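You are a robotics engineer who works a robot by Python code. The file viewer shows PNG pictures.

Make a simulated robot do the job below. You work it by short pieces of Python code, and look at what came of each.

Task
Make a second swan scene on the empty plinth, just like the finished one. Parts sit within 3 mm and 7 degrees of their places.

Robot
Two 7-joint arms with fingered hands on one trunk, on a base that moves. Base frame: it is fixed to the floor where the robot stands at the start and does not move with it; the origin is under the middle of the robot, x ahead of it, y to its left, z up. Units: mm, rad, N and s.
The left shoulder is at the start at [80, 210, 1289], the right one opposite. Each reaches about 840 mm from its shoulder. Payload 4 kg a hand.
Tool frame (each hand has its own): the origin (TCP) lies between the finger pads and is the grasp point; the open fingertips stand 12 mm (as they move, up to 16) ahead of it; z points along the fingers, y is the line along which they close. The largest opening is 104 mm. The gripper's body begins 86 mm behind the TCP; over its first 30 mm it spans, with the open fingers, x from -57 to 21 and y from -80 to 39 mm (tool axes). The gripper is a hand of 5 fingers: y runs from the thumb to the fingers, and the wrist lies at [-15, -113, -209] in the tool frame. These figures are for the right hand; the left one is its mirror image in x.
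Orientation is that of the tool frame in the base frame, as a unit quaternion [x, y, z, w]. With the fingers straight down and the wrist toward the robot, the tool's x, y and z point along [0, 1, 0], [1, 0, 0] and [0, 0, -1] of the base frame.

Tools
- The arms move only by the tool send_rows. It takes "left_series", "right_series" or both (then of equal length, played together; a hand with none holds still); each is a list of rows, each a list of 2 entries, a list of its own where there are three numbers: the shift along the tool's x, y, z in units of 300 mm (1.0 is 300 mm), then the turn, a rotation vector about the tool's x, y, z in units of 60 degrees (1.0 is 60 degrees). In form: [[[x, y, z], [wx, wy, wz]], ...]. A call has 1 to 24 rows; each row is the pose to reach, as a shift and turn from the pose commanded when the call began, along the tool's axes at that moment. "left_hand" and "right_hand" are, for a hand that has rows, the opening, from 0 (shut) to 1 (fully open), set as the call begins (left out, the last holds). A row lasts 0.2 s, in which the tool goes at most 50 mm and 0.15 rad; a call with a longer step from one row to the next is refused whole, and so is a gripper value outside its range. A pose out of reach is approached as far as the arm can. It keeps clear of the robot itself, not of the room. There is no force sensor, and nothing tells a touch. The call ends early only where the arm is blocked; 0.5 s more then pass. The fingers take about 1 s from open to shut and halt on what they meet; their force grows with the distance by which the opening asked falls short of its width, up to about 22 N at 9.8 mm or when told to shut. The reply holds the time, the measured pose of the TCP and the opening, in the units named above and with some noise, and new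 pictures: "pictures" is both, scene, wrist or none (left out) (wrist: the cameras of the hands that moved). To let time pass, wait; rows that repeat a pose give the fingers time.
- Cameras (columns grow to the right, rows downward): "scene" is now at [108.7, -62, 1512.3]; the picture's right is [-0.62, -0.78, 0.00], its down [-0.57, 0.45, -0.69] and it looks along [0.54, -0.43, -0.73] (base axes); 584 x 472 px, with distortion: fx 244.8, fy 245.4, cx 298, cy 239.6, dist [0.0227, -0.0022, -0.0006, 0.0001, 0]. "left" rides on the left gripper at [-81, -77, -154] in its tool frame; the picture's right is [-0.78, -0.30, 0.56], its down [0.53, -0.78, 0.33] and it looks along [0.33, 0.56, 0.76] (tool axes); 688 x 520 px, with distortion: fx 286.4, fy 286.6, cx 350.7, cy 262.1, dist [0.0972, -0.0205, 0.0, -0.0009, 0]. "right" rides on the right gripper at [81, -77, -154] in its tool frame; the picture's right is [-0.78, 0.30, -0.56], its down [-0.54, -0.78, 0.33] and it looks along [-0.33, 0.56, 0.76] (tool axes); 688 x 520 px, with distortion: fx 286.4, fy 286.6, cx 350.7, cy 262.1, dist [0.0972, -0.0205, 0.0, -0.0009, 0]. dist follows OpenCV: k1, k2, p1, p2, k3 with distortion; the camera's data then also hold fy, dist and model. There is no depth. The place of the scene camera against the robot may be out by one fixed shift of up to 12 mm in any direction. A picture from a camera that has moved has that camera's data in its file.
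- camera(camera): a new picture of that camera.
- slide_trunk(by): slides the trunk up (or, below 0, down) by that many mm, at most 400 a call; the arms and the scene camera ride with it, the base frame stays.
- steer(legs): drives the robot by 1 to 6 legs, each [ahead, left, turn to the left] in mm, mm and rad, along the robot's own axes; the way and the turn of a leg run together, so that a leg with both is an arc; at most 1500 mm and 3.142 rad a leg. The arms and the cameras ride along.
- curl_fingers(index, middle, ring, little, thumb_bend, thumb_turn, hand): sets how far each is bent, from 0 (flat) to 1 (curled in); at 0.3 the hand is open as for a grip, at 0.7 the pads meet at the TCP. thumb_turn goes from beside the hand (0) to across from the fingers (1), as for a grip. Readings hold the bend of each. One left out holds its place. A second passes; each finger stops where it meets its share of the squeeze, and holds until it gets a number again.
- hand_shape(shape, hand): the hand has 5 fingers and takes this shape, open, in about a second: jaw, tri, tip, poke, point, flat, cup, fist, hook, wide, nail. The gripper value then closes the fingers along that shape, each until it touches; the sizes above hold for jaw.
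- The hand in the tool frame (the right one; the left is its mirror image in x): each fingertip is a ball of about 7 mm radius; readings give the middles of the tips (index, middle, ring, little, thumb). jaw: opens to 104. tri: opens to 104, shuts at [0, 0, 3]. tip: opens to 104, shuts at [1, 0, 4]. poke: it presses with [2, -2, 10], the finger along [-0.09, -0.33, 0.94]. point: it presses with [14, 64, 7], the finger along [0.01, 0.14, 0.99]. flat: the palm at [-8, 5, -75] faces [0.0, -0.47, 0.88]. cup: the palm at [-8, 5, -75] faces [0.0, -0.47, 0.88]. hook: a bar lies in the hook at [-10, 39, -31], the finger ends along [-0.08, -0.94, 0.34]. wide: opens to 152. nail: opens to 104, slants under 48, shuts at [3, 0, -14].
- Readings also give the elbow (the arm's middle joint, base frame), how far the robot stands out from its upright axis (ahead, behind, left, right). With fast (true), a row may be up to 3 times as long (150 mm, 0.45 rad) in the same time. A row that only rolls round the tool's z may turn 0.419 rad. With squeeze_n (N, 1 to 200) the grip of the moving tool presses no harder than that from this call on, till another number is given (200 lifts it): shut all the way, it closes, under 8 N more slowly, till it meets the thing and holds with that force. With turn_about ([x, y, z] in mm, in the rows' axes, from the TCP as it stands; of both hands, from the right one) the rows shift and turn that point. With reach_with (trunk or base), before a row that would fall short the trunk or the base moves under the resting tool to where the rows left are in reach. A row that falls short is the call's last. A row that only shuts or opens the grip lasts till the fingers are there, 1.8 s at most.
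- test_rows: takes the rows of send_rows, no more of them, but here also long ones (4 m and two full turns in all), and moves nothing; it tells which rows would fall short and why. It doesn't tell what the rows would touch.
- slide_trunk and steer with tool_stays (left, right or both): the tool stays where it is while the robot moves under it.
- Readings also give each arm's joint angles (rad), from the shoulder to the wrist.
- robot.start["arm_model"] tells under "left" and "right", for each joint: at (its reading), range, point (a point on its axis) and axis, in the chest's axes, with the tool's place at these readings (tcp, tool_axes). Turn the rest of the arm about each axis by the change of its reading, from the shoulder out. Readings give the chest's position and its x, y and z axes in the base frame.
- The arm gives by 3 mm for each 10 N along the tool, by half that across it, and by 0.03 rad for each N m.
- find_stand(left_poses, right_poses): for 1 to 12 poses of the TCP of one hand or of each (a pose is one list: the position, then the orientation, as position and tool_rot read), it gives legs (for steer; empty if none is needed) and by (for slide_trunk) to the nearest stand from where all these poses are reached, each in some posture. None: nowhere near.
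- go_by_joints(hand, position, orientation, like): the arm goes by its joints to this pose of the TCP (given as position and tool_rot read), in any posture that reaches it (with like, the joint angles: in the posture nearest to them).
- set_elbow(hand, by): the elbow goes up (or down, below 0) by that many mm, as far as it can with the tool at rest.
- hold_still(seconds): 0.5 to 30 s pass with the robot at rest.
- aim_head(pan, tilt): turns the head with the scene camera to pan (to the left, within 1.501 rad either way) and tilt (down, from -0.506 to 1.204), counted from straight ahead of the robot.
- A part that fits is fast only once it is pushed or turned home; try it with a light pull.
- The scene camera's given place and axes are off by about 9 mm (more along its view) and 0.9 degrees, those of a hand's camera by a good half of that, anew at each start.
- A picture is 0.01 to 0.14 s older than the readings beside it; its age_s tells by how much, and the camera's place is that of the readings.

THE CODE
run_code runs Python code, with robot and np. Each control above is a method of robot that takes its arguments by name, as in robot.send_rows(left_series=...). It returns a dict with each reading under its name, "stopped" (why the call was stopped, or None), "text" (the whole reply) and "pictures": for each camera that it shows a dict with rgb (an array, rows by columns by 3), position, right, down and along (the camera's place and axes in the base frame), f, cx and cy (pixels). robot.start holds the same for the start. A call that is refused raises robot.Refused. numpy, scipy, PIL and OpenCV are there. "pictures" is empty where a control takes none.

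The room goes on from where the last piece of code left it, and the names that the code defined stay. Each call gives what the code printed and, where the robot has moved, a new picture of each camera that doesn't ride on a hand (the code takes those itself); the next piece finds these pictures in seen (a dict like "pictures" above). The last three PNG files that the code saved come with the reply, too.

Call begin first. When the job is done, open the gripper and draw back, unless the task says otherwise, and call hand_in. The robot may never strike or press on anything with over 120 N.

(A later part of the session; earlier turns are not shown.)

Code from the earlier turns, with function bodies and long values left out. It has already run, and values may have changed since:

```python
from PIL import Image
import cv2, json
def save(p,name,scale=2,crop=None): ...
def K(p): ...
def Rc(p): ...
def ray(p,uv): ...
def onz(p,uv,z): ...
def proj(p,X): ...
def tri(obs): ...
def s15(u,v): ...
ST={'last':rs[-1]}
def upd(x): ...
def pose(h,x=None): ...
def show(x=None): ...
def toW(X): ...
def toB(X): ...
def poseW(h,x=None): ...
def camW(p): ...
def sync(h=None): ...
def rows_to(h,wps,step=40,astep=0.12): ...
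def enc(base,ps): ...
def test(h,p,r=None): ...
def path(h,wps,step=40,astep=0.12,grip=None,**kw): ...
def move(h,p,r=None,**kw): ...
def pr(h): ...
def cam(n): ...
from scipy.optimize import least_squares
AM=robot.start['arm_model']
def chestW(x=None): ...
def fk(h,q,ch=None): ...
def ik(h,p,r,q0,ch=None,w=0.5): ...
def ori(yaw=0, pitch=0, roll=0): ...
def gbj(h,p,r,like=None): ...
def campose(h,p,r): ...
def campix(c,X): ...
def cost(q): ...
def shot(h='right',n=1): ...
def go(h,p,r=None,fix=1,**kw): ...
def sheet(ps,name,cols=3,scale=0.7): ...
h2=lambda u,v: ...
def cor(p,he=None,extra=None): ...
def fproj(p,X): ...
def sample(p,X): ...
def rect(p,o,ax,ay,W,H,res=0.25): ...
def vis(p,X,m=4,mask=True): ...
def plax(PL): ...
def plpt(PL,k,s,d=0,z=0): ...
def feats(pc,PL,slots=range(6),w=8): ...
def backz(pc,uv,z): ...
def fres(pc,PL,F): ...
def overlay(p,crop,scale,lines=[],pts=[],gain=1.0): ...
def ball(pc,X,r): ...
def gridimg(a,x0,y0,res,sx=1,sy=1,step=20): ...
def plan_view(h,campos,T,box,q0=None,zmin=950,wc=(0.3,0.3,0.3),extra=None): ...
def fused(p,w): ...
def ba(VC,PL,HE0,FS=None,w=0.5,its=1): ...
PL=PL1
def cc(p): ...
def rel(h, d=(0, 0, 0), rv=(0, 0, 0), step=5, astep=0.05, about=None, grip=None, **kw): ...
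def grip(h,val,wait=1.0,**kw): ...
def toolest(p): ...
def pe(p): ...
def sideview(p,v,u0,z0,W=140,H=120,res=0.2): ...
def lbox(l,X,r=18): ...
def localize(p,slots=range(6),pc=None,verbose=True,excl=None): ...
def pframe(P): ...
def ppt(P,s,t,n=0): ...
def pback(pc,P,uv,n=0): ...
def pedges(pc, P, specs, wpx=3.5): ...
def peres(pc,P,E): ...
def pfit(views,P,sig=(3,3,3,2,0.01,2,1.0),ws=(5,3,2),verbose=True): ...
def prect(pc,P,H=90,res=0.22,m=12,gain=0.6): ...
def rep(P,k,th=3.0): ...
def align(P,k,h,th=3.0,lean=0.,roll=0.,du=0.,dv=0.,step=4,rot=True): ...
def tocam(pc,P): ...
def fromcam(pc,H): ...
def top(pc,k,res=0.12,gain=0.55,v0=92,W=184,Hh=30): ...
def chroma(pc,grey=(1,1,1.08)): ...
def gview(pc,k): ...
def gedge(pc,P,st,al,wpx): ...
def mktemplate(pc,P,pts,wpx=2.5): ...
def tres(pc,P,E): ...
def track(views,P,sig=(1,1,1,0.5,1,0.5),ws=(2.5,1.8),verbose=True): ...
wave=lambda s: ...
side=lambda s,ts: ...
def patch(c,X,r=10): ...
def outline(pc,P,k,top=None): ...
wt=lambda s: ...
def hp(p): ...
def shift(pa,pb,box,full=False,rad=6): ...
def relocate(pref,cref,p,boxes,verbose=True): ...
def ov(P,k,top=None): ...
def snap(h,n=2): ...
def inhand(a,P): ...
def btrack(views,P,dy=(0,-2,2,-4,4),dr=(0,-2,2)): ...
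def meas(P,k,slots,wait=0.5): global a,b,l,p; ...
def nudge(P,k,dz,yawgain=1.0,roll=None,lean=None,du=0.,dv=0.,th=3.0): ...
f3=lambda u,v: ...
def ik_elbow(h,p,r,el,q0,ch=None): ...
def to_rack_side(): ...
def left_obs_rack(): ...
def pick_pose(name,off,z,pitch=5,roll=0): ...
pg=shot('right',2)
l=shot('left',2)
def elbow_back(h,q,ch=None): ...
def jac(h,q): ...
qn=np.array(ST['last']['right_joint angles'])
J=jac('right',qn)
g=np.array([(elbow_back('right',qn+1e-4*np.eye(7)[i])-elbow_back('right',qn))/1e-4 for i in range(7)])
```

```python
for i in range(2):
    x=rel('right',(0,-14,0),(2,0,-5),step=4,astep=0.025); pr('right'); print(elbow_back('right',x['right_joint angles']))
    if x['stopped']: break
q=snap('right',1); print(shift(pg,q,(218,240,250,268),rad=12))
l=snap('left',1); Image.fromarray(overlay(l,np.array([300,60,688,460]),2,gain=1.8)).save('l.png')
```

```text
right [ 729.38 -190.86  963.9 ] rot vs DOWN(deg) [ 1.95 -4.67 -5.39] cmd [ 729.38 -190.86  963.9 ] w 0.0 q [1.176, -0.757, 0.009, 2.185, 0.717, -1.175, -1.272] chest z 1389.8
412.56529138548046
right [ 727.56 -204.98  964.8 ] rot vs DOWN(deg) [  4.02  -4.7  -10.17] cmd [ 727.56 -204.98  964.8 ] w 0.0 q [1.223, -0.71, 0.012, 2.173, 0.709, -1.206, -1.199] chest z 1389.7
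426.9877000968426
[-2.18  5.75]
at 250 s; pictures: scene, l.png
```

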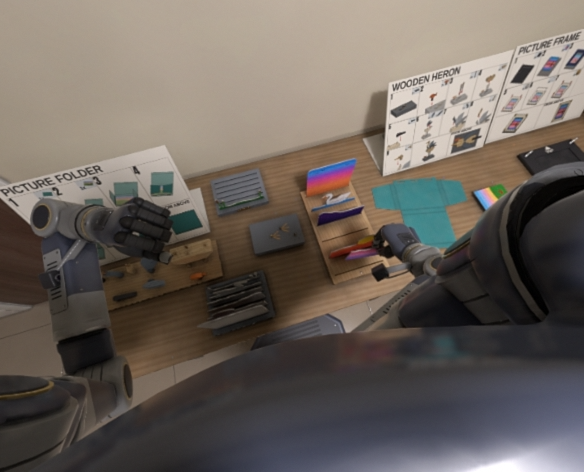

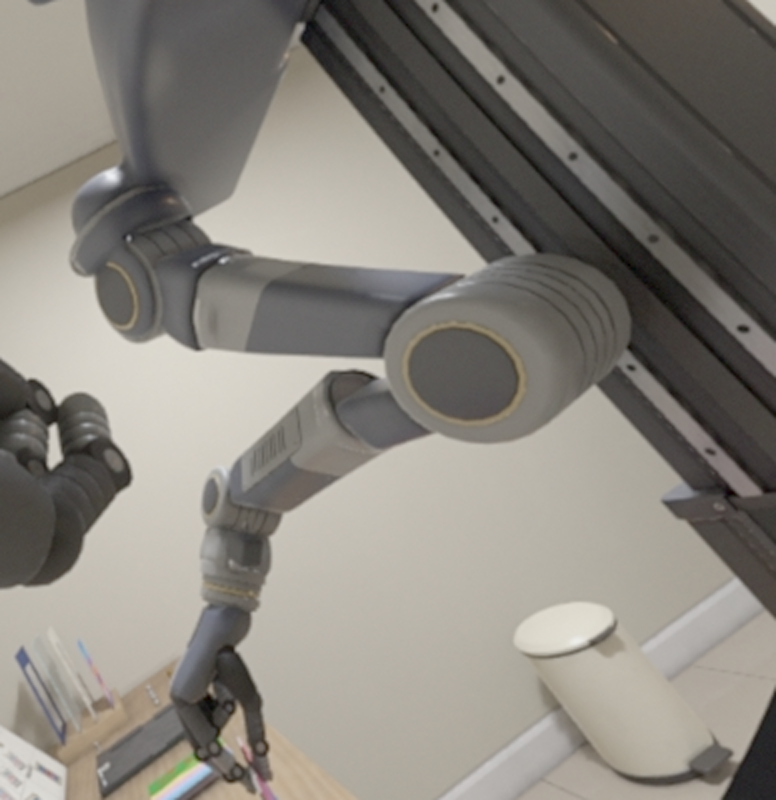

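```python
def clear(h='right'):
    q=ST['last'][h+'_joint angles']; return round(elbow_back(h,q)-405,1),fk(h,q)[2][3].round()
for d in [(5,-25,25),(20,-15,30),(40,0,15),(50,0,15),(50,20,10)]:
    x=rel('right',d,step=8); print(poseW('right')[0],clear())
    if x['stopped'] or (clear()[0]<15 and clear()[1][1]>-50): break
q=snap('right',1); print(shift(pg,q,(218,240,250,268),rad=12),q['tips']); save(q,'r.png',1.5)
```

```text
[ 735.34 -231.67  990.3 ] (np.float64(29.9), array([ 503.,   45., 1152.]))
[ 754.19 -247.63 1018.4 ] (np.float64(37.7), array([ 512.,   12., 1131.]))
[ 794.36 -248.35 1034.5 ] (np.float64(39.9), array([ 517.,  -19., 1116.]))
[ 843.37 -248.33 1050.1 ] (np.float64(51.7), array([ 529.,  -69., 1099.]))
[ 893.25 -227.05 1060.8 ] (np.float64(72.0), array([ 546., -111., 1092.]))
[0.94 2.72] [[6.5, 4.7, 4.4], [-10.1, 5.0, 4.3], [-25.4, -4.4, -64.8], [-36.6, -5.3, -70.9], [-1.7, -6.6, 3.2]]
at 258 s; pictures: scene, r.png
```

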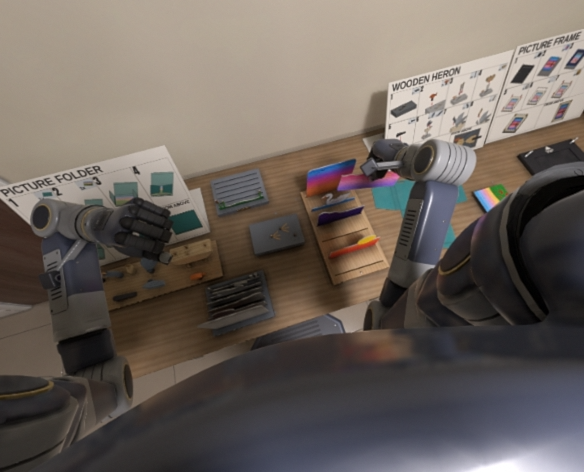

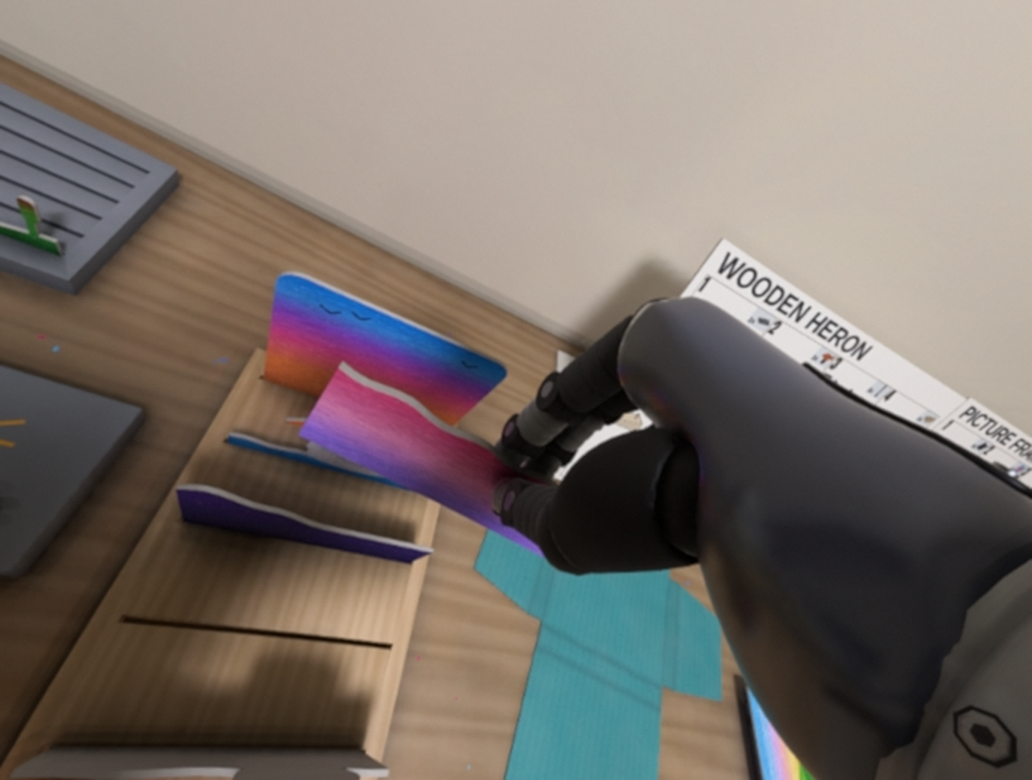

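```python
upd(robot.aim_head(pan=0,tilt=1.0))
sync('left'); path('left',[((880,170,1150),ori(-90,35,10))],step=30,astep=0.1)
def left_obs_front(p=(900,215,915),r=ori(-5,12)):
    sync('left'); path('left',[((950,170,1100),ori(-60,12,10))],step=35)
    qq,e,el=ik_elbow('left',np.array([920,215,1080.]),r,[600,400,1110],[1.2,0.4,-1.8,2.1,-0.2,-1.3,0.6]); print(qq,e,el)
    gbj('left',[920,215,1080.],r,qq); print(clear('left'))
    for z in (1000,p[2]):
        go('left',(p[0],p[1],z),r,step=25,fix=0); print(clear('left'))
    pr('left')
left_obs_front()
```

```text
[ 1.42  0.4  -1.89  2.18 -0.04 -1.28  0.55] 0.0 [ 567.61  414.68 1115.76]
(np.float64(96.0), array([ 568.,  420., 1118.]))
(np.float64(82.1), array([ 560.,  478., 1155.]))
(np.float64(83.8), array([ 562.,  475., 1152.]))
left [898.55 214.76 914.7 ] rot vs DOWN(deg) [ -0.47 -12.06  -5.08] cmd [900. 215. 915.] w 95.9 q [1.529, 0.606, -2.41, 1.777, -0.414, -0.822, 1.203] chest z 1390.6
at 269 s; pictures: scene
```

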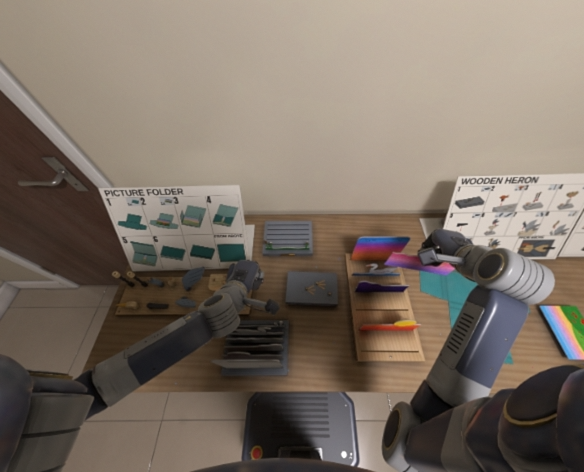

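```python
l=shot('left',3); pl0=l; b0=localize(l,[1,2,3,4,5])
LB=[patch(b0,x) for x in [(1043,221,812),(1044,35,812),(1044,35,822),(1042,106,812),(1042,149,812),(1190,36,822),(990,130,822),(930,52,830),(945,16,830)]]
sync('right'); path('right',[((950,-100,1065),ori(0.3,5,0)),((1050,50,1040),None),((1107,127.9,980),None)],step=20)
go('right',(1107,127.9,905),ori(0.3,5,0),step=12); pr('right'); print(clear())
p=shot('right',2); l=snap('left')
a=localize(p,[4,5]); b=relocate(pl0,b0,l,LB)
P=np.r_[plpt(PL,2,0.,-1.5,30.),0.3,0,0,159.6]
Image.fromarray(overlay(l,np.array([280,30,560,280]),4,outline(b,P,2),[(fproj(b,np.array([x for _,x in LB])),(0,255,255))],gain=1.7)).save('l.png')
Image.fromarray(overlay(p,np.array([160,170,440,420]),4,outline(a,P,2),gain=1.7)).save('r.png')
```

```text
loc left 17 ends 2 inl 15 med 0.1 [0.02 0.3  0.96] [ 0.04 -0.04  0.04]
right [1108.1   128.29  903.8 ] rot vs DOWN(deg) [ 0.13 -5.09  0.23] cmd [1107.   127.9  905. ] w 0.0 q [-0.248, 0.763, -0.798, 0.682, -0.112, -0.831, 1.063] chest z 1390.2
(np.float64(284.9), array([ 762.,  -92., 1164.]))
loc right 8 ends 1 inl 8 med 0.03 [0.13 0.27 0.09] [ 0.01 -0.02  0.06]
reloc 5 [ 0.28 -0.25 -0.3 ] [ 0.09 -0.    0.06] 1.85
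at 278 s; pictures: scene, l.png, r.png
```

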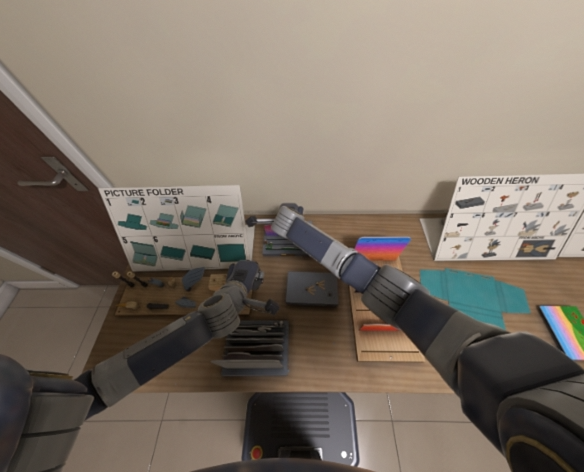

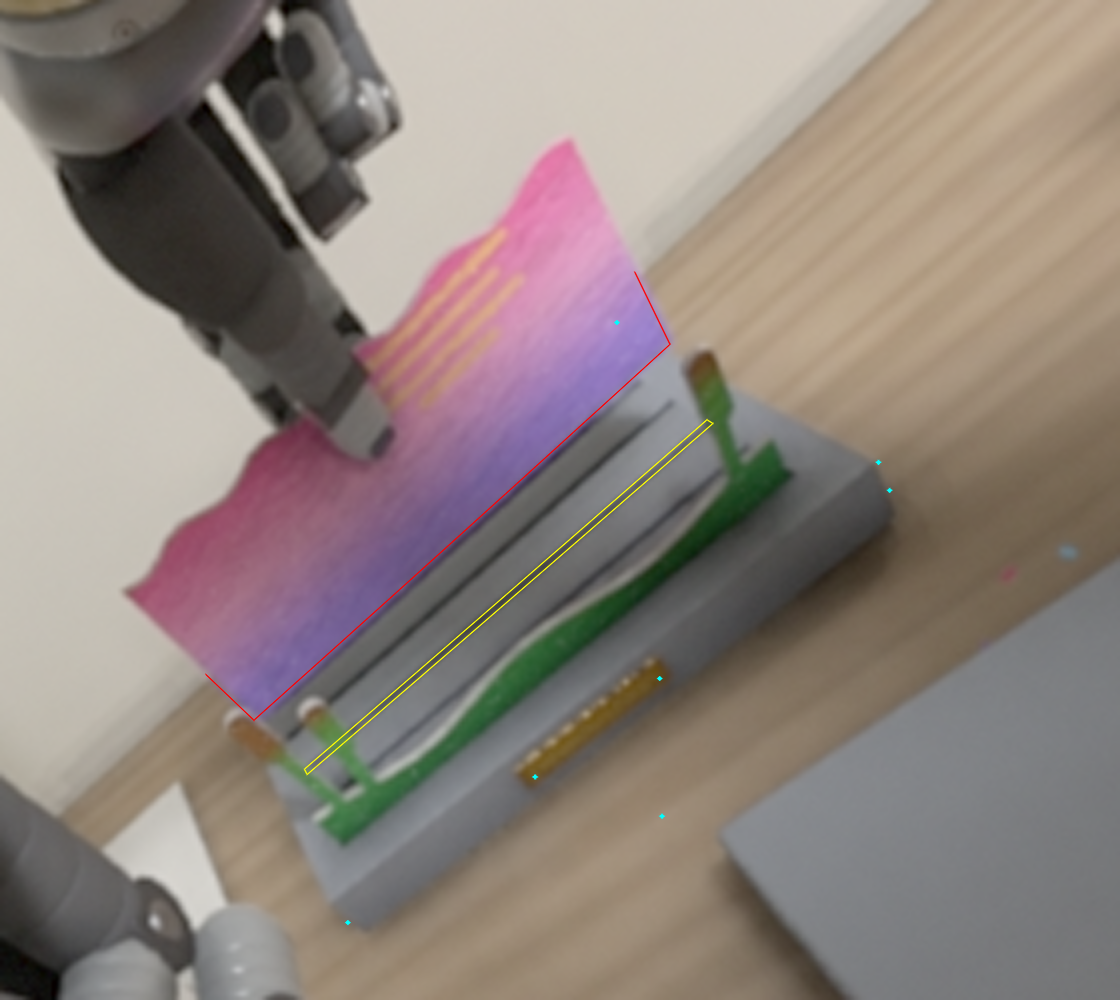

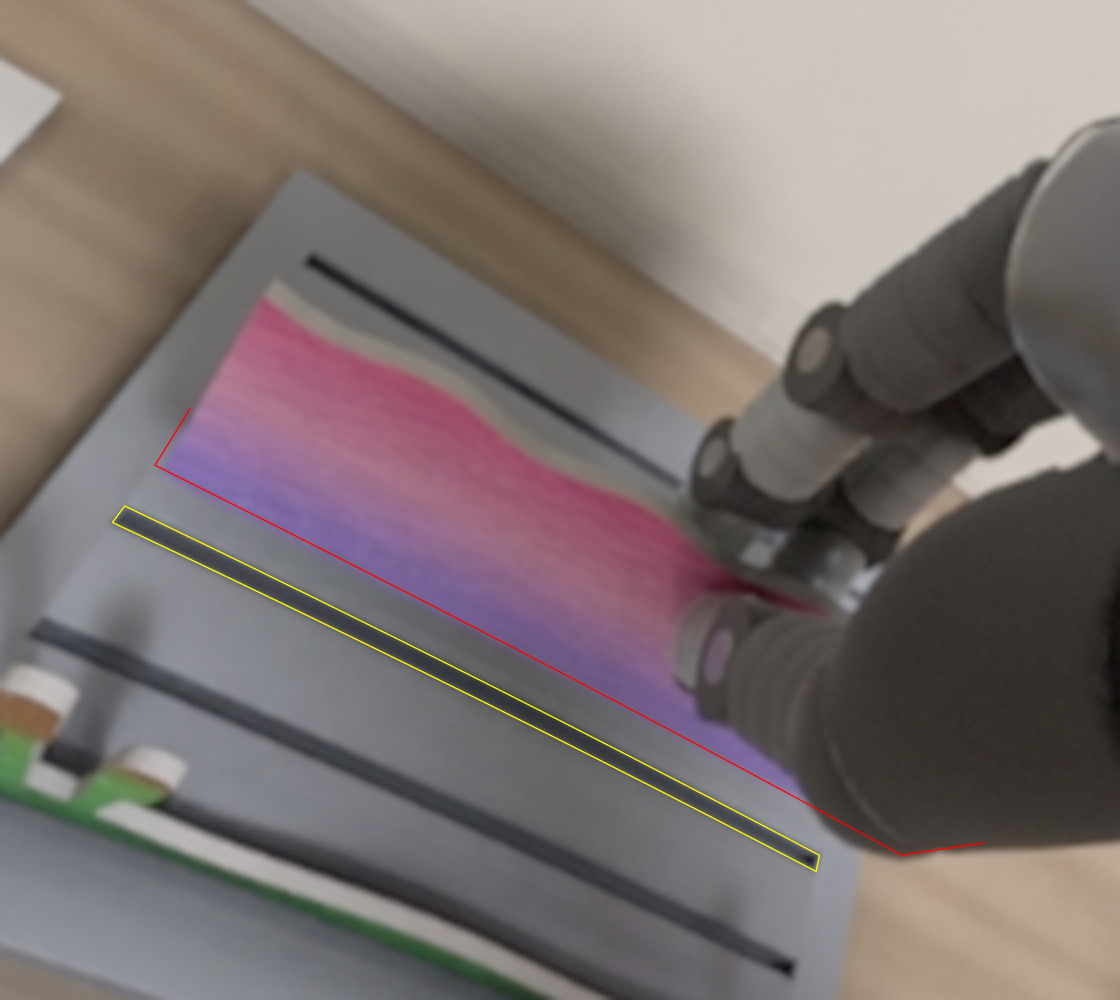

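```python
def contour_pts(fn,ss): return [((s,fn(s)),(1,(fn(s+.5)-fn(s-.5)))) for s in ss]
def fit_clean(a,b,P,spR,spL,topfn,ss,ch=False):
    P=np.array(P,float); A,B=(chroma(a),chroma(b)) if ch else (a,b)
    for it in range(3):
        P=pfit([(A,spR),(B,spL)],P,ws=(4,2.5) if it==0 else (2,),verbose=it==2)
        pts=contour_pts(topfn,ss); ER=[(st,al,gedge(A,P,st,al,3)) for st,al in pts]; EL=[(st,al,gedge(B,P,st,al,3)) for st,al in pts]
        ok=[i for i in range(len(pts)) if ER[i][2] is not None and EL[i][2] is not None]
        def off(pc,E,Q):
            X=pback(pc,Q,[E[i][2] for i in ok]); return X[:,1]-topfn(X[:,0])
        def f(x):
            Q=P.copy();Q[4]=x[0]; return (off(A,ER,Q)-off(B,EL,Q))/0.3
        P[4]=least_squares(f,[P[4]],loss='soft_l1').x[0]
    print('top offs R',off(A,ER,P),'L',off(B,EL,P)); return P
ptop=lambda s:63+2*np.cos(2*np.pi*(s-24)/32)
a=localize(p,[1,2,5]); 
spR=[('B',np.arange(-20,77,6.)),('L',np.arange(5,58,5.))]; spL=[('B',np.arange(-75,72,10.)),('L',np.arange(8,58,6.)),('R',np.arange(5,58,6.))]
P=fit_clean(a,b,P,spR,spL,ptop,np.arange(22,78,5.)); rep(P,2); print(inhand(a,P))
sheet([prect(a,P,80),prect(b,P,80)],'s.png',1,1.3)
```

```text
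loc right 33 ends 4 inl 33 med 0.08 [0.16 0.45 0.41] [-0.01  0.01 -0.  ]
edges [(28, np.float64(0.11)), (33, np.float64(0.19))] sd [0.1  0.07 0.14 0.1  0.01 0.11 0.12]
top offs R [0.64 0.7  0.74 1.03 0.95 0.62 0.51 0.23 0.65 0.64 0.62 0.51] L [0.56 0.47 0.5  0.84 1.05 0.86 0.6  0.24 0.38 0.75 0.84 1.14]
left end du,v,h [-0.16 78.84 28.63]  right end [ -0.43 -80.58  30.2 ]  mid [-0.3  -0.87 29.42] yaw err -0.09 lean -0.3 roll -0.56 W 159.4
[ -5.62  -2.29 -51.13   0.27   4.34  -1.03]
at 278 s; pictures: s.png
```

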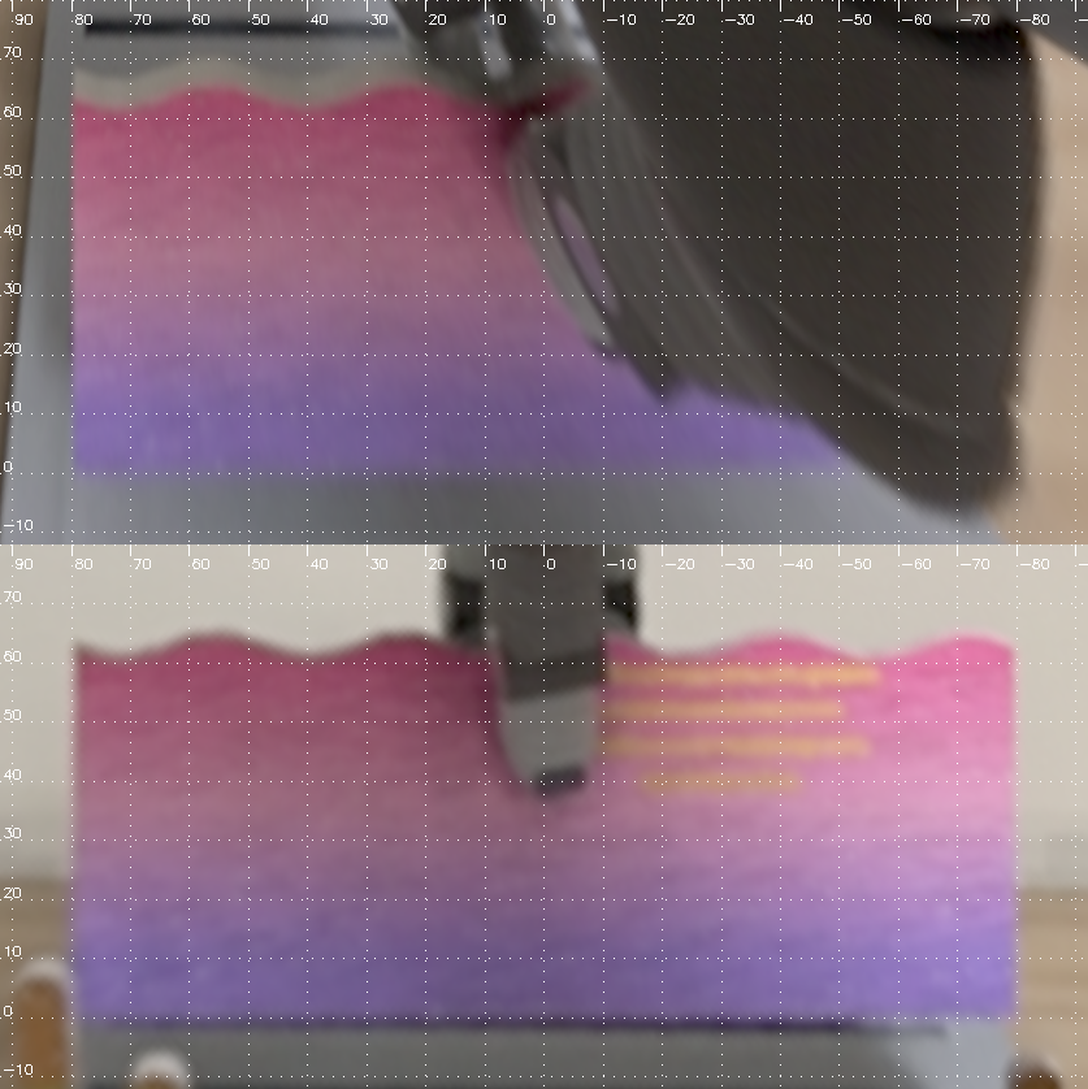

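```python
P=nudge(P,2,-7)
p=shot('right',3); l=snap('left',3); a=localize(p,[1,2,5]); b=relocate(pl0,b0,l,LB)
spL=[('B',np.arange(-72,62,10.)),('L',np.arange(20,58,6.)),('R',np.arange(14,58,6.))]
P=fit_clean(a,b,P,spR,spL,ptop,np.arange(22,78,5.)); rep(P,2); print(inhand(a,P))
Pc=fit_clean(a,b,P,spR,spL,ptop,np.arange(22,78,5.),ch=True); rep(Pc,2)
sheet([prect(a,P,80),prect(b,P,80)],'s.png',1,1.3)
```

```text
nudge [ 0.29  0.87 -7.  ] [0.   0.   0.09]
loc right 29 ends 4 inl 29 med 0.04 [-0.12  0.61  0.52] [ 0.01  0.02 -0.01]
reloc 5 [ 0.49 -0.06 -0.36] [0.07 0.01 0.04] 1.68
Traceback (most recent call last):
  File "code87", line 13, in fit_clean
    P[4]=least_squares(f,[P[4]],loss='soft_l1').x[0]
         ~~~~~~~~~~~~~^^^^^^^^^^^^^^^^^^^^^^^^^
  File "code87", line 12, in f
    Q=P.copy();Q[4]=x[0]; return (off(A,ER,Q)-off(B,EL,Q))/0.3
                                  ~~~^^^^^^^^
  File "code87", line 10, in off
    X=pback(pc,Q,[E[i][2] for i in ok]); return X[:,1]-topfn(X[:,0])
  File "code47", line 18, in pback
    O,M=pframe(P); nn=cv2.undistortPoints(np.asarray(uv,float).reshape(-1,1,2),K(pc),np.array(pc['dist'],float))[:,0]
                      ~~~~~~~~~~~~~~~~~~~^^^^^^^^^^^^^^^^^^^^^^^^^^^^^^^^^^^^^^^^^^^^^^^^^^^^^^^^^^^^^^^^^^^^^^^
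cv2.error: OpenCV(4.12.0) /io/opencv/modules/calib3d/src/undistort.dispatch.cpp:347: error: (-215:Assertion failed) CV_IS_MAT(_src) && CV_IS_MAT(_dst) && (_src->rows == 1 || _src->cols == 1) && (_dst->rows == 1 || _dst->cols == 1) && _src->cols + _src->rows - 1 == _dst->rows + _dst->cols - 1 && (CV_MAT_TYPE(_src->type) == CV_32FC2 || CV_MAT_TYPE(_src->type) == CV_64FC2) && (CV_MAT_TYPE(_dst->type) == CV_32FC2 || CV_MAT_TYPE(_dst->type) == CV_64FC2) in function 'cvUndistortPointsInternal'
at 279 s; pictures: scene
```

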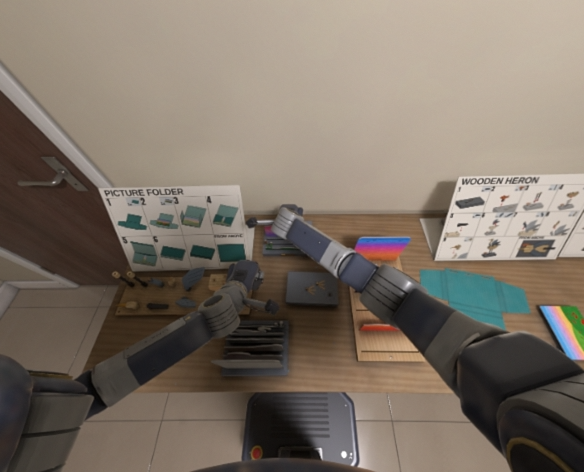

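```python
def ov(P,k,top=None,cl=(280,30,560,280),cr=(160,170,440,420),sc=4):
    sheet([overlay(p,np.array(cr),sc*0.75,outline(a,P,k,top),gain=1.7),overlay(l,np.array(cl),sc*0.75,outline(b,P,k,top),gain=1.7)],'s.png',2,1)
ov(P,2,ptop); print(p['tips'])
```

```text
[[7.4, 5.0, 4.0], [-11.7, 4.4, 4.1], [-25.4, -4.4, -64.8], [-36.6, -5.3, -70.9], [-2.4, -6.8, 3.8]]
at 279 s; pictures: s.png
```

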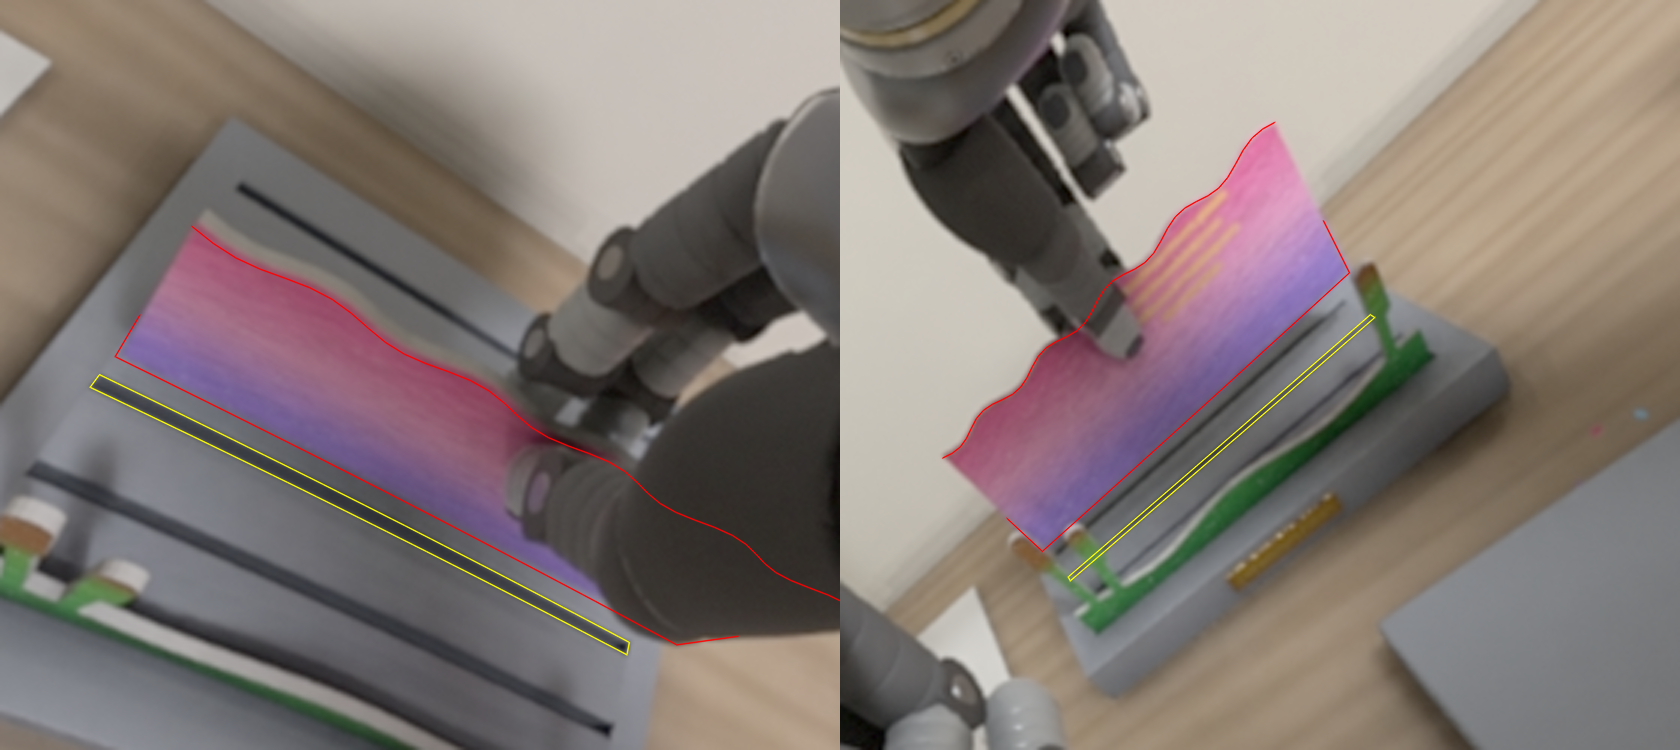

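```python
P=fit_clean(a,b,P,spR,spL,ptop,np.arange(22,78,5.),ch=True); rep(P,2); print(inhand(a,P))
bot=lambda ss:[((s,0),(1,0)) for s in ss]
W2=P[6]/2
ptsR=bot(np.arange(-30,77,7.))+side(W2,np.arange(8,58,7.))+contour_pts(lambda s:ptop(s)+0.6,np.arange(24,78,6.))
ptsL=bot(np.arange(-60,58,12.))+side(W2,np.arange(28,58,7.))+side(-W2,np.arange(28,58,7.))+contour_pts(lambda s:ptop(s)+0.6,list(np.arange(24,78,8.))+list(np.arange(-76,-20,8.)))
TR=mktemplate(chroma(a),P,ptsR,2);TL_=mktemplate(chroma(b),P,ptsL,2);print(len(TR),len(ptsR),len(TL_),len(ptsL))
def meas(P,k,slots,wait=0,ch=True,n=2):
    global p,l,a,b
    if wait: upd(robot.hold_still(seconds=wait))
    p=snap('right',n); l=snap('left',n); a=localize(p,slots,verbose=False); b=relocate(pl0,b0,l,LB,verbose=False)
    h=P[2]-PL[2]; keep=lambda T:[e for e in T if e[0][1]+h>5]
    A,B=(chroma(a),chroma(b)) if ch else (a,b)
    sc,P=btrack([(A,keep(TR)),(B,keep(TL_))],P); rep(P,k); print('    t',p['t'],'score %.2f'%sc,'in hand',inhand(a,P)); return P
P=meas(P,2,[1,2,5],0.5)
P=nudge(P,2,-(P[2]-PL[2])+9,roll=-1.0,lean=0); P=meas(P,2,[1,4,5],0.5); ov(P,2,ptop)
```

```text
edges [(28, np.float64(0.06)), (29, np.float64(0.08))] sd [0.09 0.06 0.12 0.09 0.01 0.1  0.09]
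top offs R [-0.26 -0.51 -0.18 -0.17  0.15 -0.15 -0.15 -0.55 -0.26 -0.26 -0.06 -0.06] L [-0.48 -0.38 -0.27 -0.01 -0.02 -0.27 -0.51 -0.61 -0.27 -0.01  0.11  0.11]
left end du,v,h [ 1.   79.43 20.92]  right end [  1.13 -80.24  22.76]  mid [ 1.07 -0.41 21.84] yaw err 0.05 lean 0.5 roll -0.66 W 159.7
[ -5.28  -2.39 -51.77   0.43   5.05  -1.14]
33 33 34 34
left end du,v,h [ 0.88 79.37 21.05]  right end [  0.89 -80.29  22.91]  mid [ 0.89 -0.46 21.98] yaw err 0.00 lean 0.4 roll -0.67 W 159.7
    t 279.9 score 0.04 in hand [ -5.38  -2.39 -51.51   0.38   5.    -1.14]
  nudge [ -0.89   0.45 -12.99] [-0.33 -0.41 -0.  ]
left end du,v,h [-0.83 79.98  7.62]  right end [ -0.55 -79.66  10.87]  mid [-0.69  0.16  9.24] yaw err 0.10 lean 0.0 roll -1.17 W 159.7
    t 281.5 score 0.10 in hand [ -5.32  -2.36 -51.68   0.51   5.09  -1.1 ]
at 282 s; pictures: scene, s.png
```

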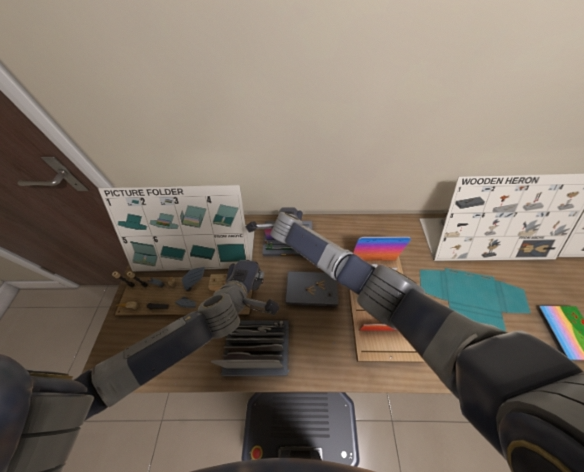

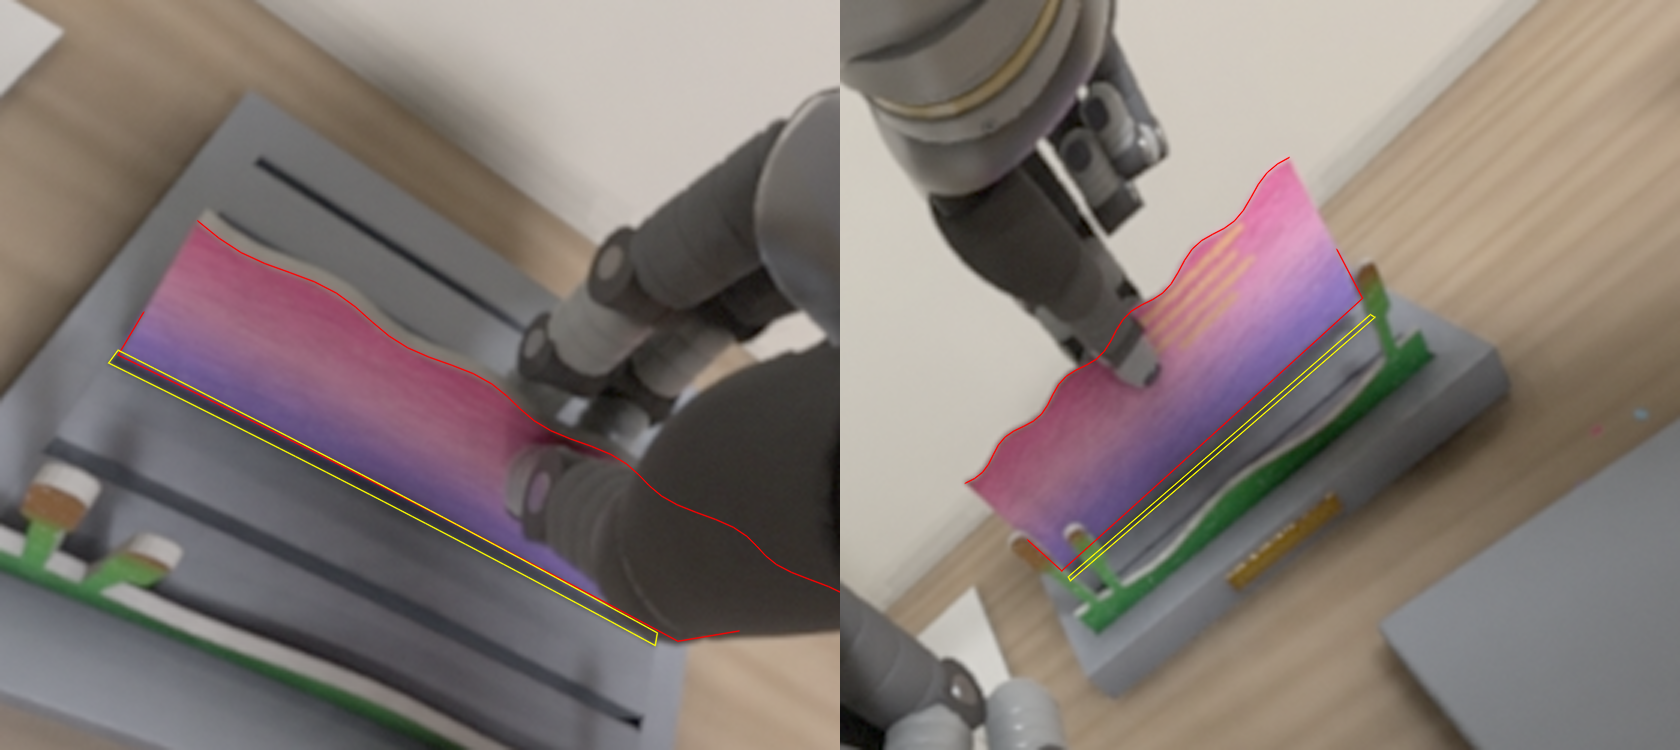

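```python
def ends(P,k,th=3.0):
    aa,bb=plax(PL); o=[]
    for s in (P[6]/2,-P[6]/2):
        X=ppt(P,s,0,th/2)-plpt(PL,k,0.); o.append([X@aa,X@bb,X[2]])
    return np.array(o)
def approach(P,k,slots,du=0.15,dv=-0.15,**kw):
    e=ends(P,k); P=nudge(P,k,1.8-e[:,2].min(),du=du,dv=dv); P=meas(P,k,slots,0.5,**kw)
    for i in range(4):
        e=ends(P,k)
        if abs(e[0,0]-du)<0.25 and abs(e[1,0]-du)<0.6 and abs(e[:,1].mean()-dv)<0.5: break
        P=nudge(P,k,np.clip(1.5-e[:,2].min(),-1,1)*0.7,yawgain=0.7,du=du+0.3*(e[:,0].mean()-du),dv=dv+0.3*(e[:,1].mean()-dv)); P=meas(P,k,slots,0.5,**kw)
    return P
P=approach(P,2,[1,4,5])
rel('right',(0,0,-3.5),step=1.2); P[2]-=3.5; P=meas(P,2,[1,4,5],0.5); ov(P,2,ptop)
```

```text
nudge [ 0.84 -0.31 -5.82] [ 0.   0.  -0.1]
left end du,v,h [ 0.35 79.57  2.15]  right end [  0.47 -80.08   5.37]  mid [ 0.41 -0.25  3.76] yaw err 0.04 lean -0.1 roll -1.15 W 159.7
    t 282.7 score 0.10 in hand [ -5.46  -2.46 -51.4    0.49   5.1   -1.15]
left end du,v,h [-4.96 80.93  1.1 ]  right end [  6.34 -78.35   0.83]  mid [0.69 1.29 0.96] yaw err 4.06 lean -0.4 roll 0.10 W 159.7
    t 284.3 score 0.11 in hand [ -5.5   -1.72 -50.96   4.37   4.8    0.42]
at 284 s; pictures: scene, s.png
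```

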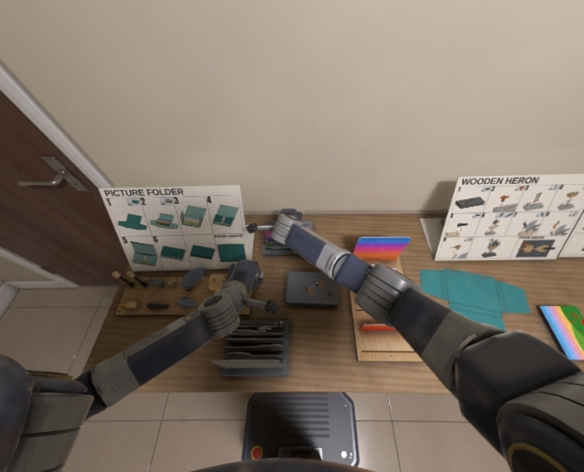

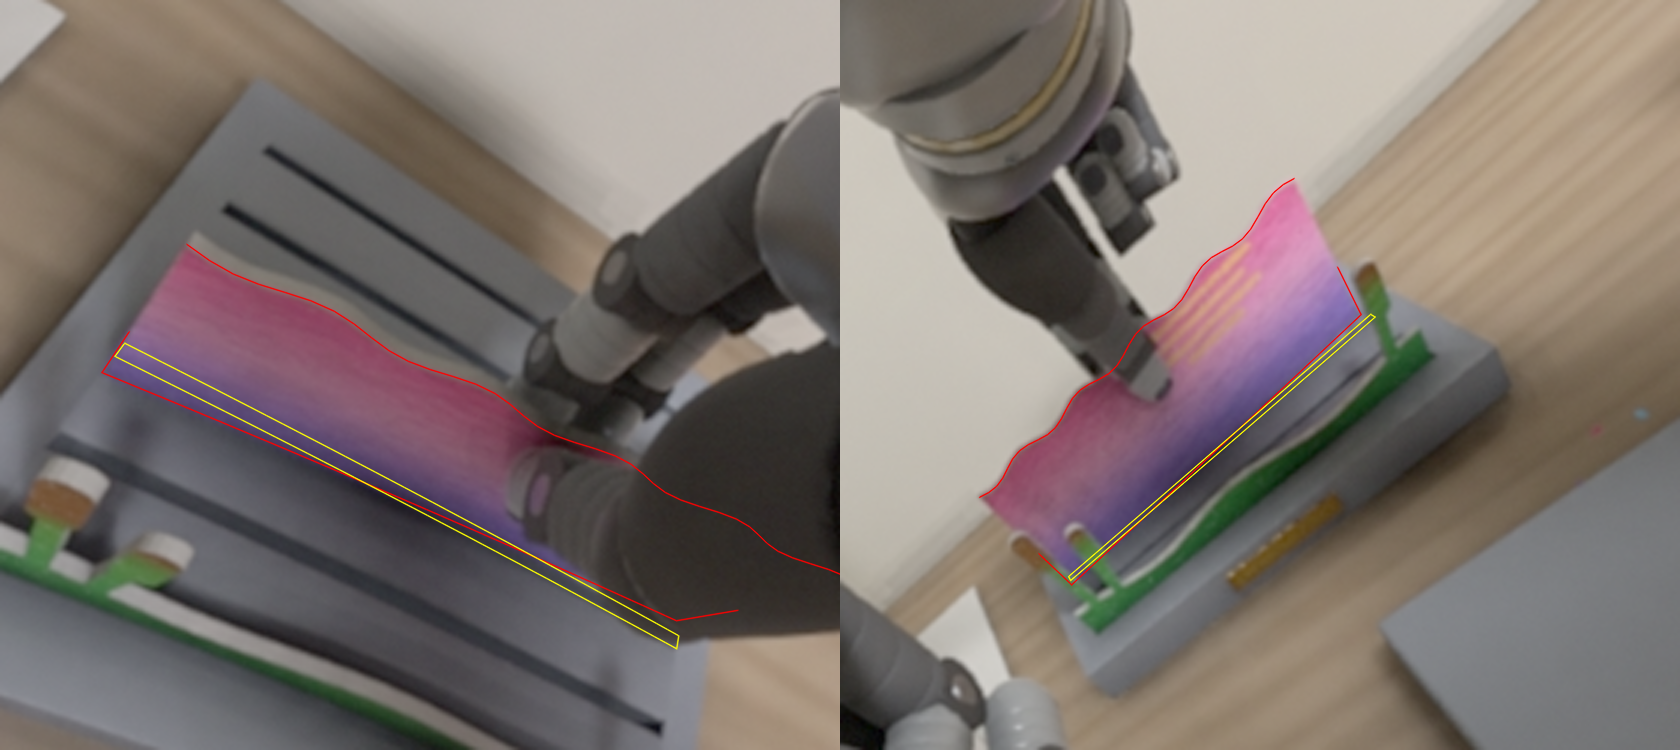

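```python
rel('right',(0,0,4.5),step=2); P[2]+=4
for i in range(5):
    P=meas(P,2,[1,4,5],0.5); print('      ',[p['tips'][j] for j in (0,1,4)],ST['last']['right_bend'])
```

```text
left end du,v,h [-6.93 80.53  3.81]  right end [  7.21 -78.52   4.63]  mid [0.14 1.   4.22] yaw err 5.08 lean 0.5 roll -0.29 W 159.7
    t 285.8 score 0.12 in hand [ -6.01  -1.51 -51.68   5.38   5.52   0.25]
       [[9.3, 3.8, 3.6], [-9.3, 6.0, 4.3], [-2.4, -6.8, 3.8]] [0.7, 0.7, 1.0, 1.0, 0.7, 1.0]
left end du,v,h [-9.1  80.73  3.84]  right end [  9.14 -77.9    4.3 ]  mid [0.02 1.42 4.07] yaw err 6.56 lean 0.5 roll -0.17 W 159.7
    t 286.4 score 0.11 in hand [ -6.28  -1.12 -51.92   6.86   5.49   0.5 ]
       [[9.6, 4.1, 3.5], [-9.3, 6.0, 4.3], [-1.3, -7.8, 3.1]] [0.7, 0.7, 1.0, 1.0, 0.7, 1.0]
left end du,v,h [-8.81 80.72  3.67]  right end [  9.19 -77.94   4.3 ]  mid [0.19 1.39 3.98] yaw err 6.47 lean 0.3 roll -0.23 W 159.7
    t 286.9 score 0.12 in hand [ -6.09  -1.15 -52.02   6.78   5.29   0.43]
       [[9.6, 4.1, 3.5], [-9.3, 6.0, 4.3], [-1.3, -7.8, 3.1]] [0.7, 0.7, 1.0, 1.0, 0.7, 1.0]
left end du,v,h [-9.06 80.71  3.67]  right end [  9.05 -77.94   4.26]  mid [-0.01  1.38  3.97] yaw err 6.51 lean 0.5 roll -0.21 W 159.7
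    t 287.4 score 0.10 in hand [ -6.25  -1.14 -52.02   6.82   5.49   0.46]
       [[9.6, 4.1, 3.5], [-9.3, 6.0, 4.3], [-1.3, -7.8, 3.1]] [0.7, 0.7, 1.0, 1.0, 0.7, 1.0]
left end du,v,h [-7.72 81.01  3.72]  right end [  8.44 -77.85   4.66]  mid [0.36 1.58 4.19] yaw err 5.81 lean 0.1 roll -0.34 W 159.7
    t 287.9 score 0.10 in hand [ -5.85  -0.95 -51.87   6.12   5.16   0.27]
       [[9.6, 4.1, 3.5], [-9.3, 6.0, 4.3], [-1.0, -6.8, 3.8]] [0.7, 0.7, 1.0, 1.0, 0.7, 1.0]
at 288 s; pictures: scene
```

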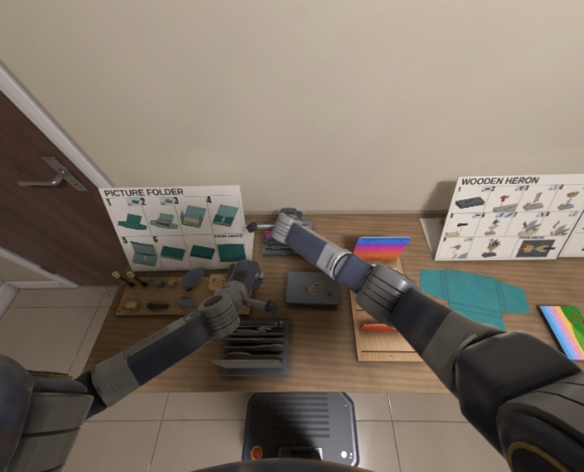

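```python
x=upd(robot.send_rows(right_series=[[[0,0,0],[0,0,0]]],squeeze_n=200))
for i in range(8):
    P=meas(P,2,[1,4,5],0.5,n=1); print('      ',[p['tips'][j] for j in (0,1,4)],ST['last']['right_bend'])
```

```text
left end du,v,h [-18.13  82.87   7.92]  right end [ 14.79 -73.2    0.38]  mid [-1.67  4.84  4.15] yaw err 11.91 lean 2.7 roll 2.71 W 159.7
    t 289.0 score 0.16 in hand [ -7.88   2.14 -51.64  11.94   7.6    3.84]
       [[11.5, 2.4, 4.2], [-6.7, 6.6, 4.4], [-0.4, -6.8, 3.3]] [0.7, 0.69, 1.0, 1.0, 0.7, 1.0]
left end du,v,h [-11.37  76.45   2.45]  right end [ 12.64 -81.35   6.92]  mid [ 0.64 -2.45  4.69] yaw err 8.65 lean 1.4 roll -1.61 W 159.7
    t 289.5 score 0.23 in hand [ -5.54  -5.02 -51.32   9.07   6.43  -0.75]
       [[2.0, 4.2, 3.5], [-7.9, 6.0, 4.5], [-4.2, -6.9, 2.1]] [0.71, 0.7, 1.0, 1.0, 0.7, 1.0]
left end du,v,h [-10.7   79.53   4.01]  right end [  9.33 -78.88   5.16]  mid [-0.68  0.33  4.58] yaw err 7.20 lean 2.5 roll -0.41 W 159.7
    t 290.0 score 0.12 in hand [ -6.86  -2.24 -51.32   7.51   7.49   0.32]
       [[7.4, 5.9, 4.1], [-7.1, 6.1, 4.2], [-1.9, -5.6, 2.3]] [0.7, 0.7, 1.0, 1.0, 0.71, 1.0]
left end du,v,h [ 0.26 78.13  5.03]  right end [ -3.68 -81.47   8.48]  mid [-1.71 -1.67  6.75] yaw err -1.41 lean 0.4 roll -1.24 W 159.7
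    t 290.5 score 0.46 in hand [ -7.69  -4.03 -49.12  -0.99   5.51  -1.27]
       [[3.7, 6.2, 4.0], [-10.0, 6.2, 4.1], [-0.7, -5.8, 1.7]] [0.7, 0.7, 1.0, 1.0, 0.7, 1.0]
left end du,v,h [10.45 77.55  1.44]  right end [-14.54 -80.01   8.48]  mid [-2.05 -1.23  4.96] yaw err -9.01 lean 4.0 roll -2.53 W 159.7
    t 291.0 score 0.11 in hand [ -8.18  -3.32 -50.78  -8.45   9.    -3.2 ]
       [[3.4, 6.4, 3.1], [-10.5, 4.8, 3.3], [-0.1, -6.0, 1.7]] [0.7, 0.71, 1.0, 1.0, 0.7, 1.0]
left end du,v,h [ 8.51 78.96  2.26]  right end [-12.95 -79.17   7.74]  mid [-2.22 -0.11  5.  ] yaw err -7.73 lean 4.1 roll -1.97 W 159.7
    t 291.5 score 0.20 in hand [ -8.33  -2.3  -50.74  -7.22   9.16  -2.55]
       [[7.2, 5.9, 3.8], [-9.0, 5.0, 4.3], [0.9, -5.9, 1.9]] [0.7, 0.71, 1.0, 1.0, 0.7, 1.0]
left end du,v,h [ 3.46 82.57  4.45]  right end [ -6.37 -76.8    4.67]  mid [-1.46  2.89  4.56] yaw err -3.53 lean 2.8 roll -0.08 W 159.7
    t 292.0 score 0.12 in hand [ -7.66   0.63 -51.29  -3.21   7.86  -0.3 ]
       [[6.0, 5.0, 4.7], [-7.9, 5.6, 4.3], [1.8, -7.4, 3.2]] [0.7, 0.7, 1.0, 1.0, 0.7, 1.0]
left end du,v,h [ 3.85 82.49  4.4 ]  right end [ -6.44 -76.85   4.66]  mid [-1.3   2.82  4.53] yaw err -3.69 lean 2.6 roll -0.10 W 159.7
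    t 292.5 score 0.11 in hand [ -7.51   0.58 -51.34  -3.37   7.65  -0.33]
       [[6.0, 5.0, 4.7], [-7.9, 5.6, 4.3], [1.3, -7.2, 2.7]] [0.7, 0.71, 1.0, 1.0, 0.7, 1.0]
at 293 s; pictures: scene
```

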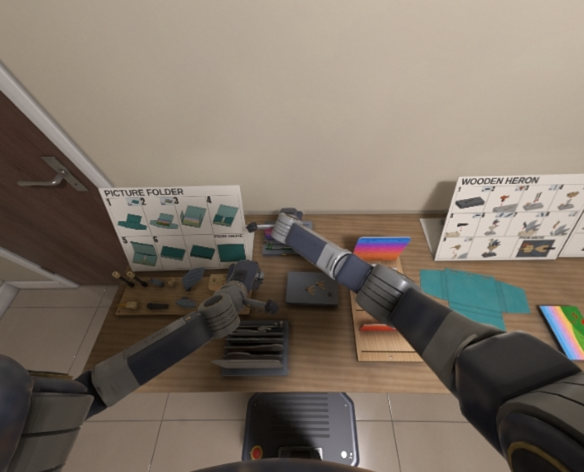

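```python
x=upd(robot.send_rows(right_series=[[[0,0,0],[0,0,0]]],squeeze_n=7))
for i in range(7):
    P=meas(P,2,[1,4,5],0.5,n=1); print('      ',[p['tips'][j] for j in (0,1,4)],ST['last']['right_bend'])
ov(P,2,ptop)
```

```text
left end du,v,h [-8.36 85.5  12.83]  right end [  4.57 -73.33   2.64]  mid [-1.89  6.09  7.74] yaw err 4.65 lean 3.7 roll 3.66 W 159.7
    t 293.7 score 0.63 in hand [ -7.74   3.58 -48.08   4.66   8.81   4.14]
       [[7.4, 5.7, 5.4], [-9.1, 4.2, 3.4], [6.1, -7.9, 3.3]] [0.69, 0.71, 1.0, 1.0, 0.7, 0.99]
left end du,v,h [10.06 89.4   8.22]  right end [ -9.38 -68.82  -1.04]  mid [ 0.34 10.29  3.59] yaw err -7.00 lean 1.4 roll 3.32 W 159.7
    t 294.2 score 0.45 in hand [ -5.94   8.15 -52.64  -6.91   6.41   2.79]
       [[8.6, 6.3, 3.9], [-9.1, 4.2, 3.4], [6.1, -7.9, 3.3]] [0.69, 0.71, 1.0, 1.0, 0.7, 0.99]
left end du,v,h [12.74 88.9   7.21]  right end [-12.85 -68.57   0.6 ]  mid [-0.06 10.17  3.9 ] yaw err -9.23 lean 1.2 roll 2.37 W 159.7
    t 294.7 score 0.06 in hand [ -6.32   8.13 -52.22  -9.03   6.25   1.63]
       [[8.6, 6.3, 3.9], [-8.0, 4.0, 3.4], [6.1, -7.9, 3.3]] [0.69, 0.71, 1.0, 1.0, 0.7, 0.99]
left end du,v,h [ 5.96 88.64  7.08]  right end [ -4.64 -70.55   0.58]  mid [0.66 9.04 3.83] yaw err -3.81 lean -0.3 roll 2.33 W 159.7
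    t 295.2 score 0.05 in hand [ -5.65   6.78 -52.29  -3.69   4.76   2.09]
       [[9.1, 4.5, 4.7], [-7.9, 5.0, 4.3], [3.9, -8.6, 3.3]] [0.7, 0.71, 1.0, 1.0, 0.7, 1.0]
left end du,v,h [ 5.78 88.63  7.2 ]  right end [ -4.19 -70.6    0.54]  mid [0.79 9.02 3.87] yaw err -3.59 lean -0.5 roll 2.39 W 159.7
    t 295.7 score 0.07 in hand [ -5.49   6.76 -52.28  -3.48   4.54   2.16]
       [[9.1, 4.5, 4.7], [-7.9, 5.0, 4.3], [3.9, -8.6, 3.3]] [0.7, 0.71, 1.0, 1.0, 0.7, 1.0]
left end du,v,h [ 6.4  88.57  7.2 ]  right end [ -3.74 -70.65   0.61]  mid [1.33 8.96 3.9 ] yaw err -3.64 lean -1.0 roll 2.37 W 159.7
    t 296.2 score 0.05 in hand [ -4.97   6.75 -52.31  -3.54   4.03   2.14]
       [[9.1, 4.5, 4.7], [-7.9, 5.0, 4.3], [3.9, -8.6, 3.3]] [0.7, 0.71, 1.0, 1.0, 0.7, 1.0]
left end du,v,h [ 5.94 88.65  7.34]  right end [ -4.25 -70.57   0.74]  mid [0.84 9.04 4.04] yaw err -3.66 lean -0.7 roll 2.37 W 159.7
    t 296.7 score 0.06 in hand [ -5.43   6.75 -52.18  -3.54   4.41   2.14]
       [[9.1, 4.5, 4.7], [-7.9, 5.0, 4.3], [3.9, -8.6, 3.3]] [0.7, 0.71, 1.0, 1.0, 0.7, 1.0]
at 297 s; pictures: scene, s.png
```

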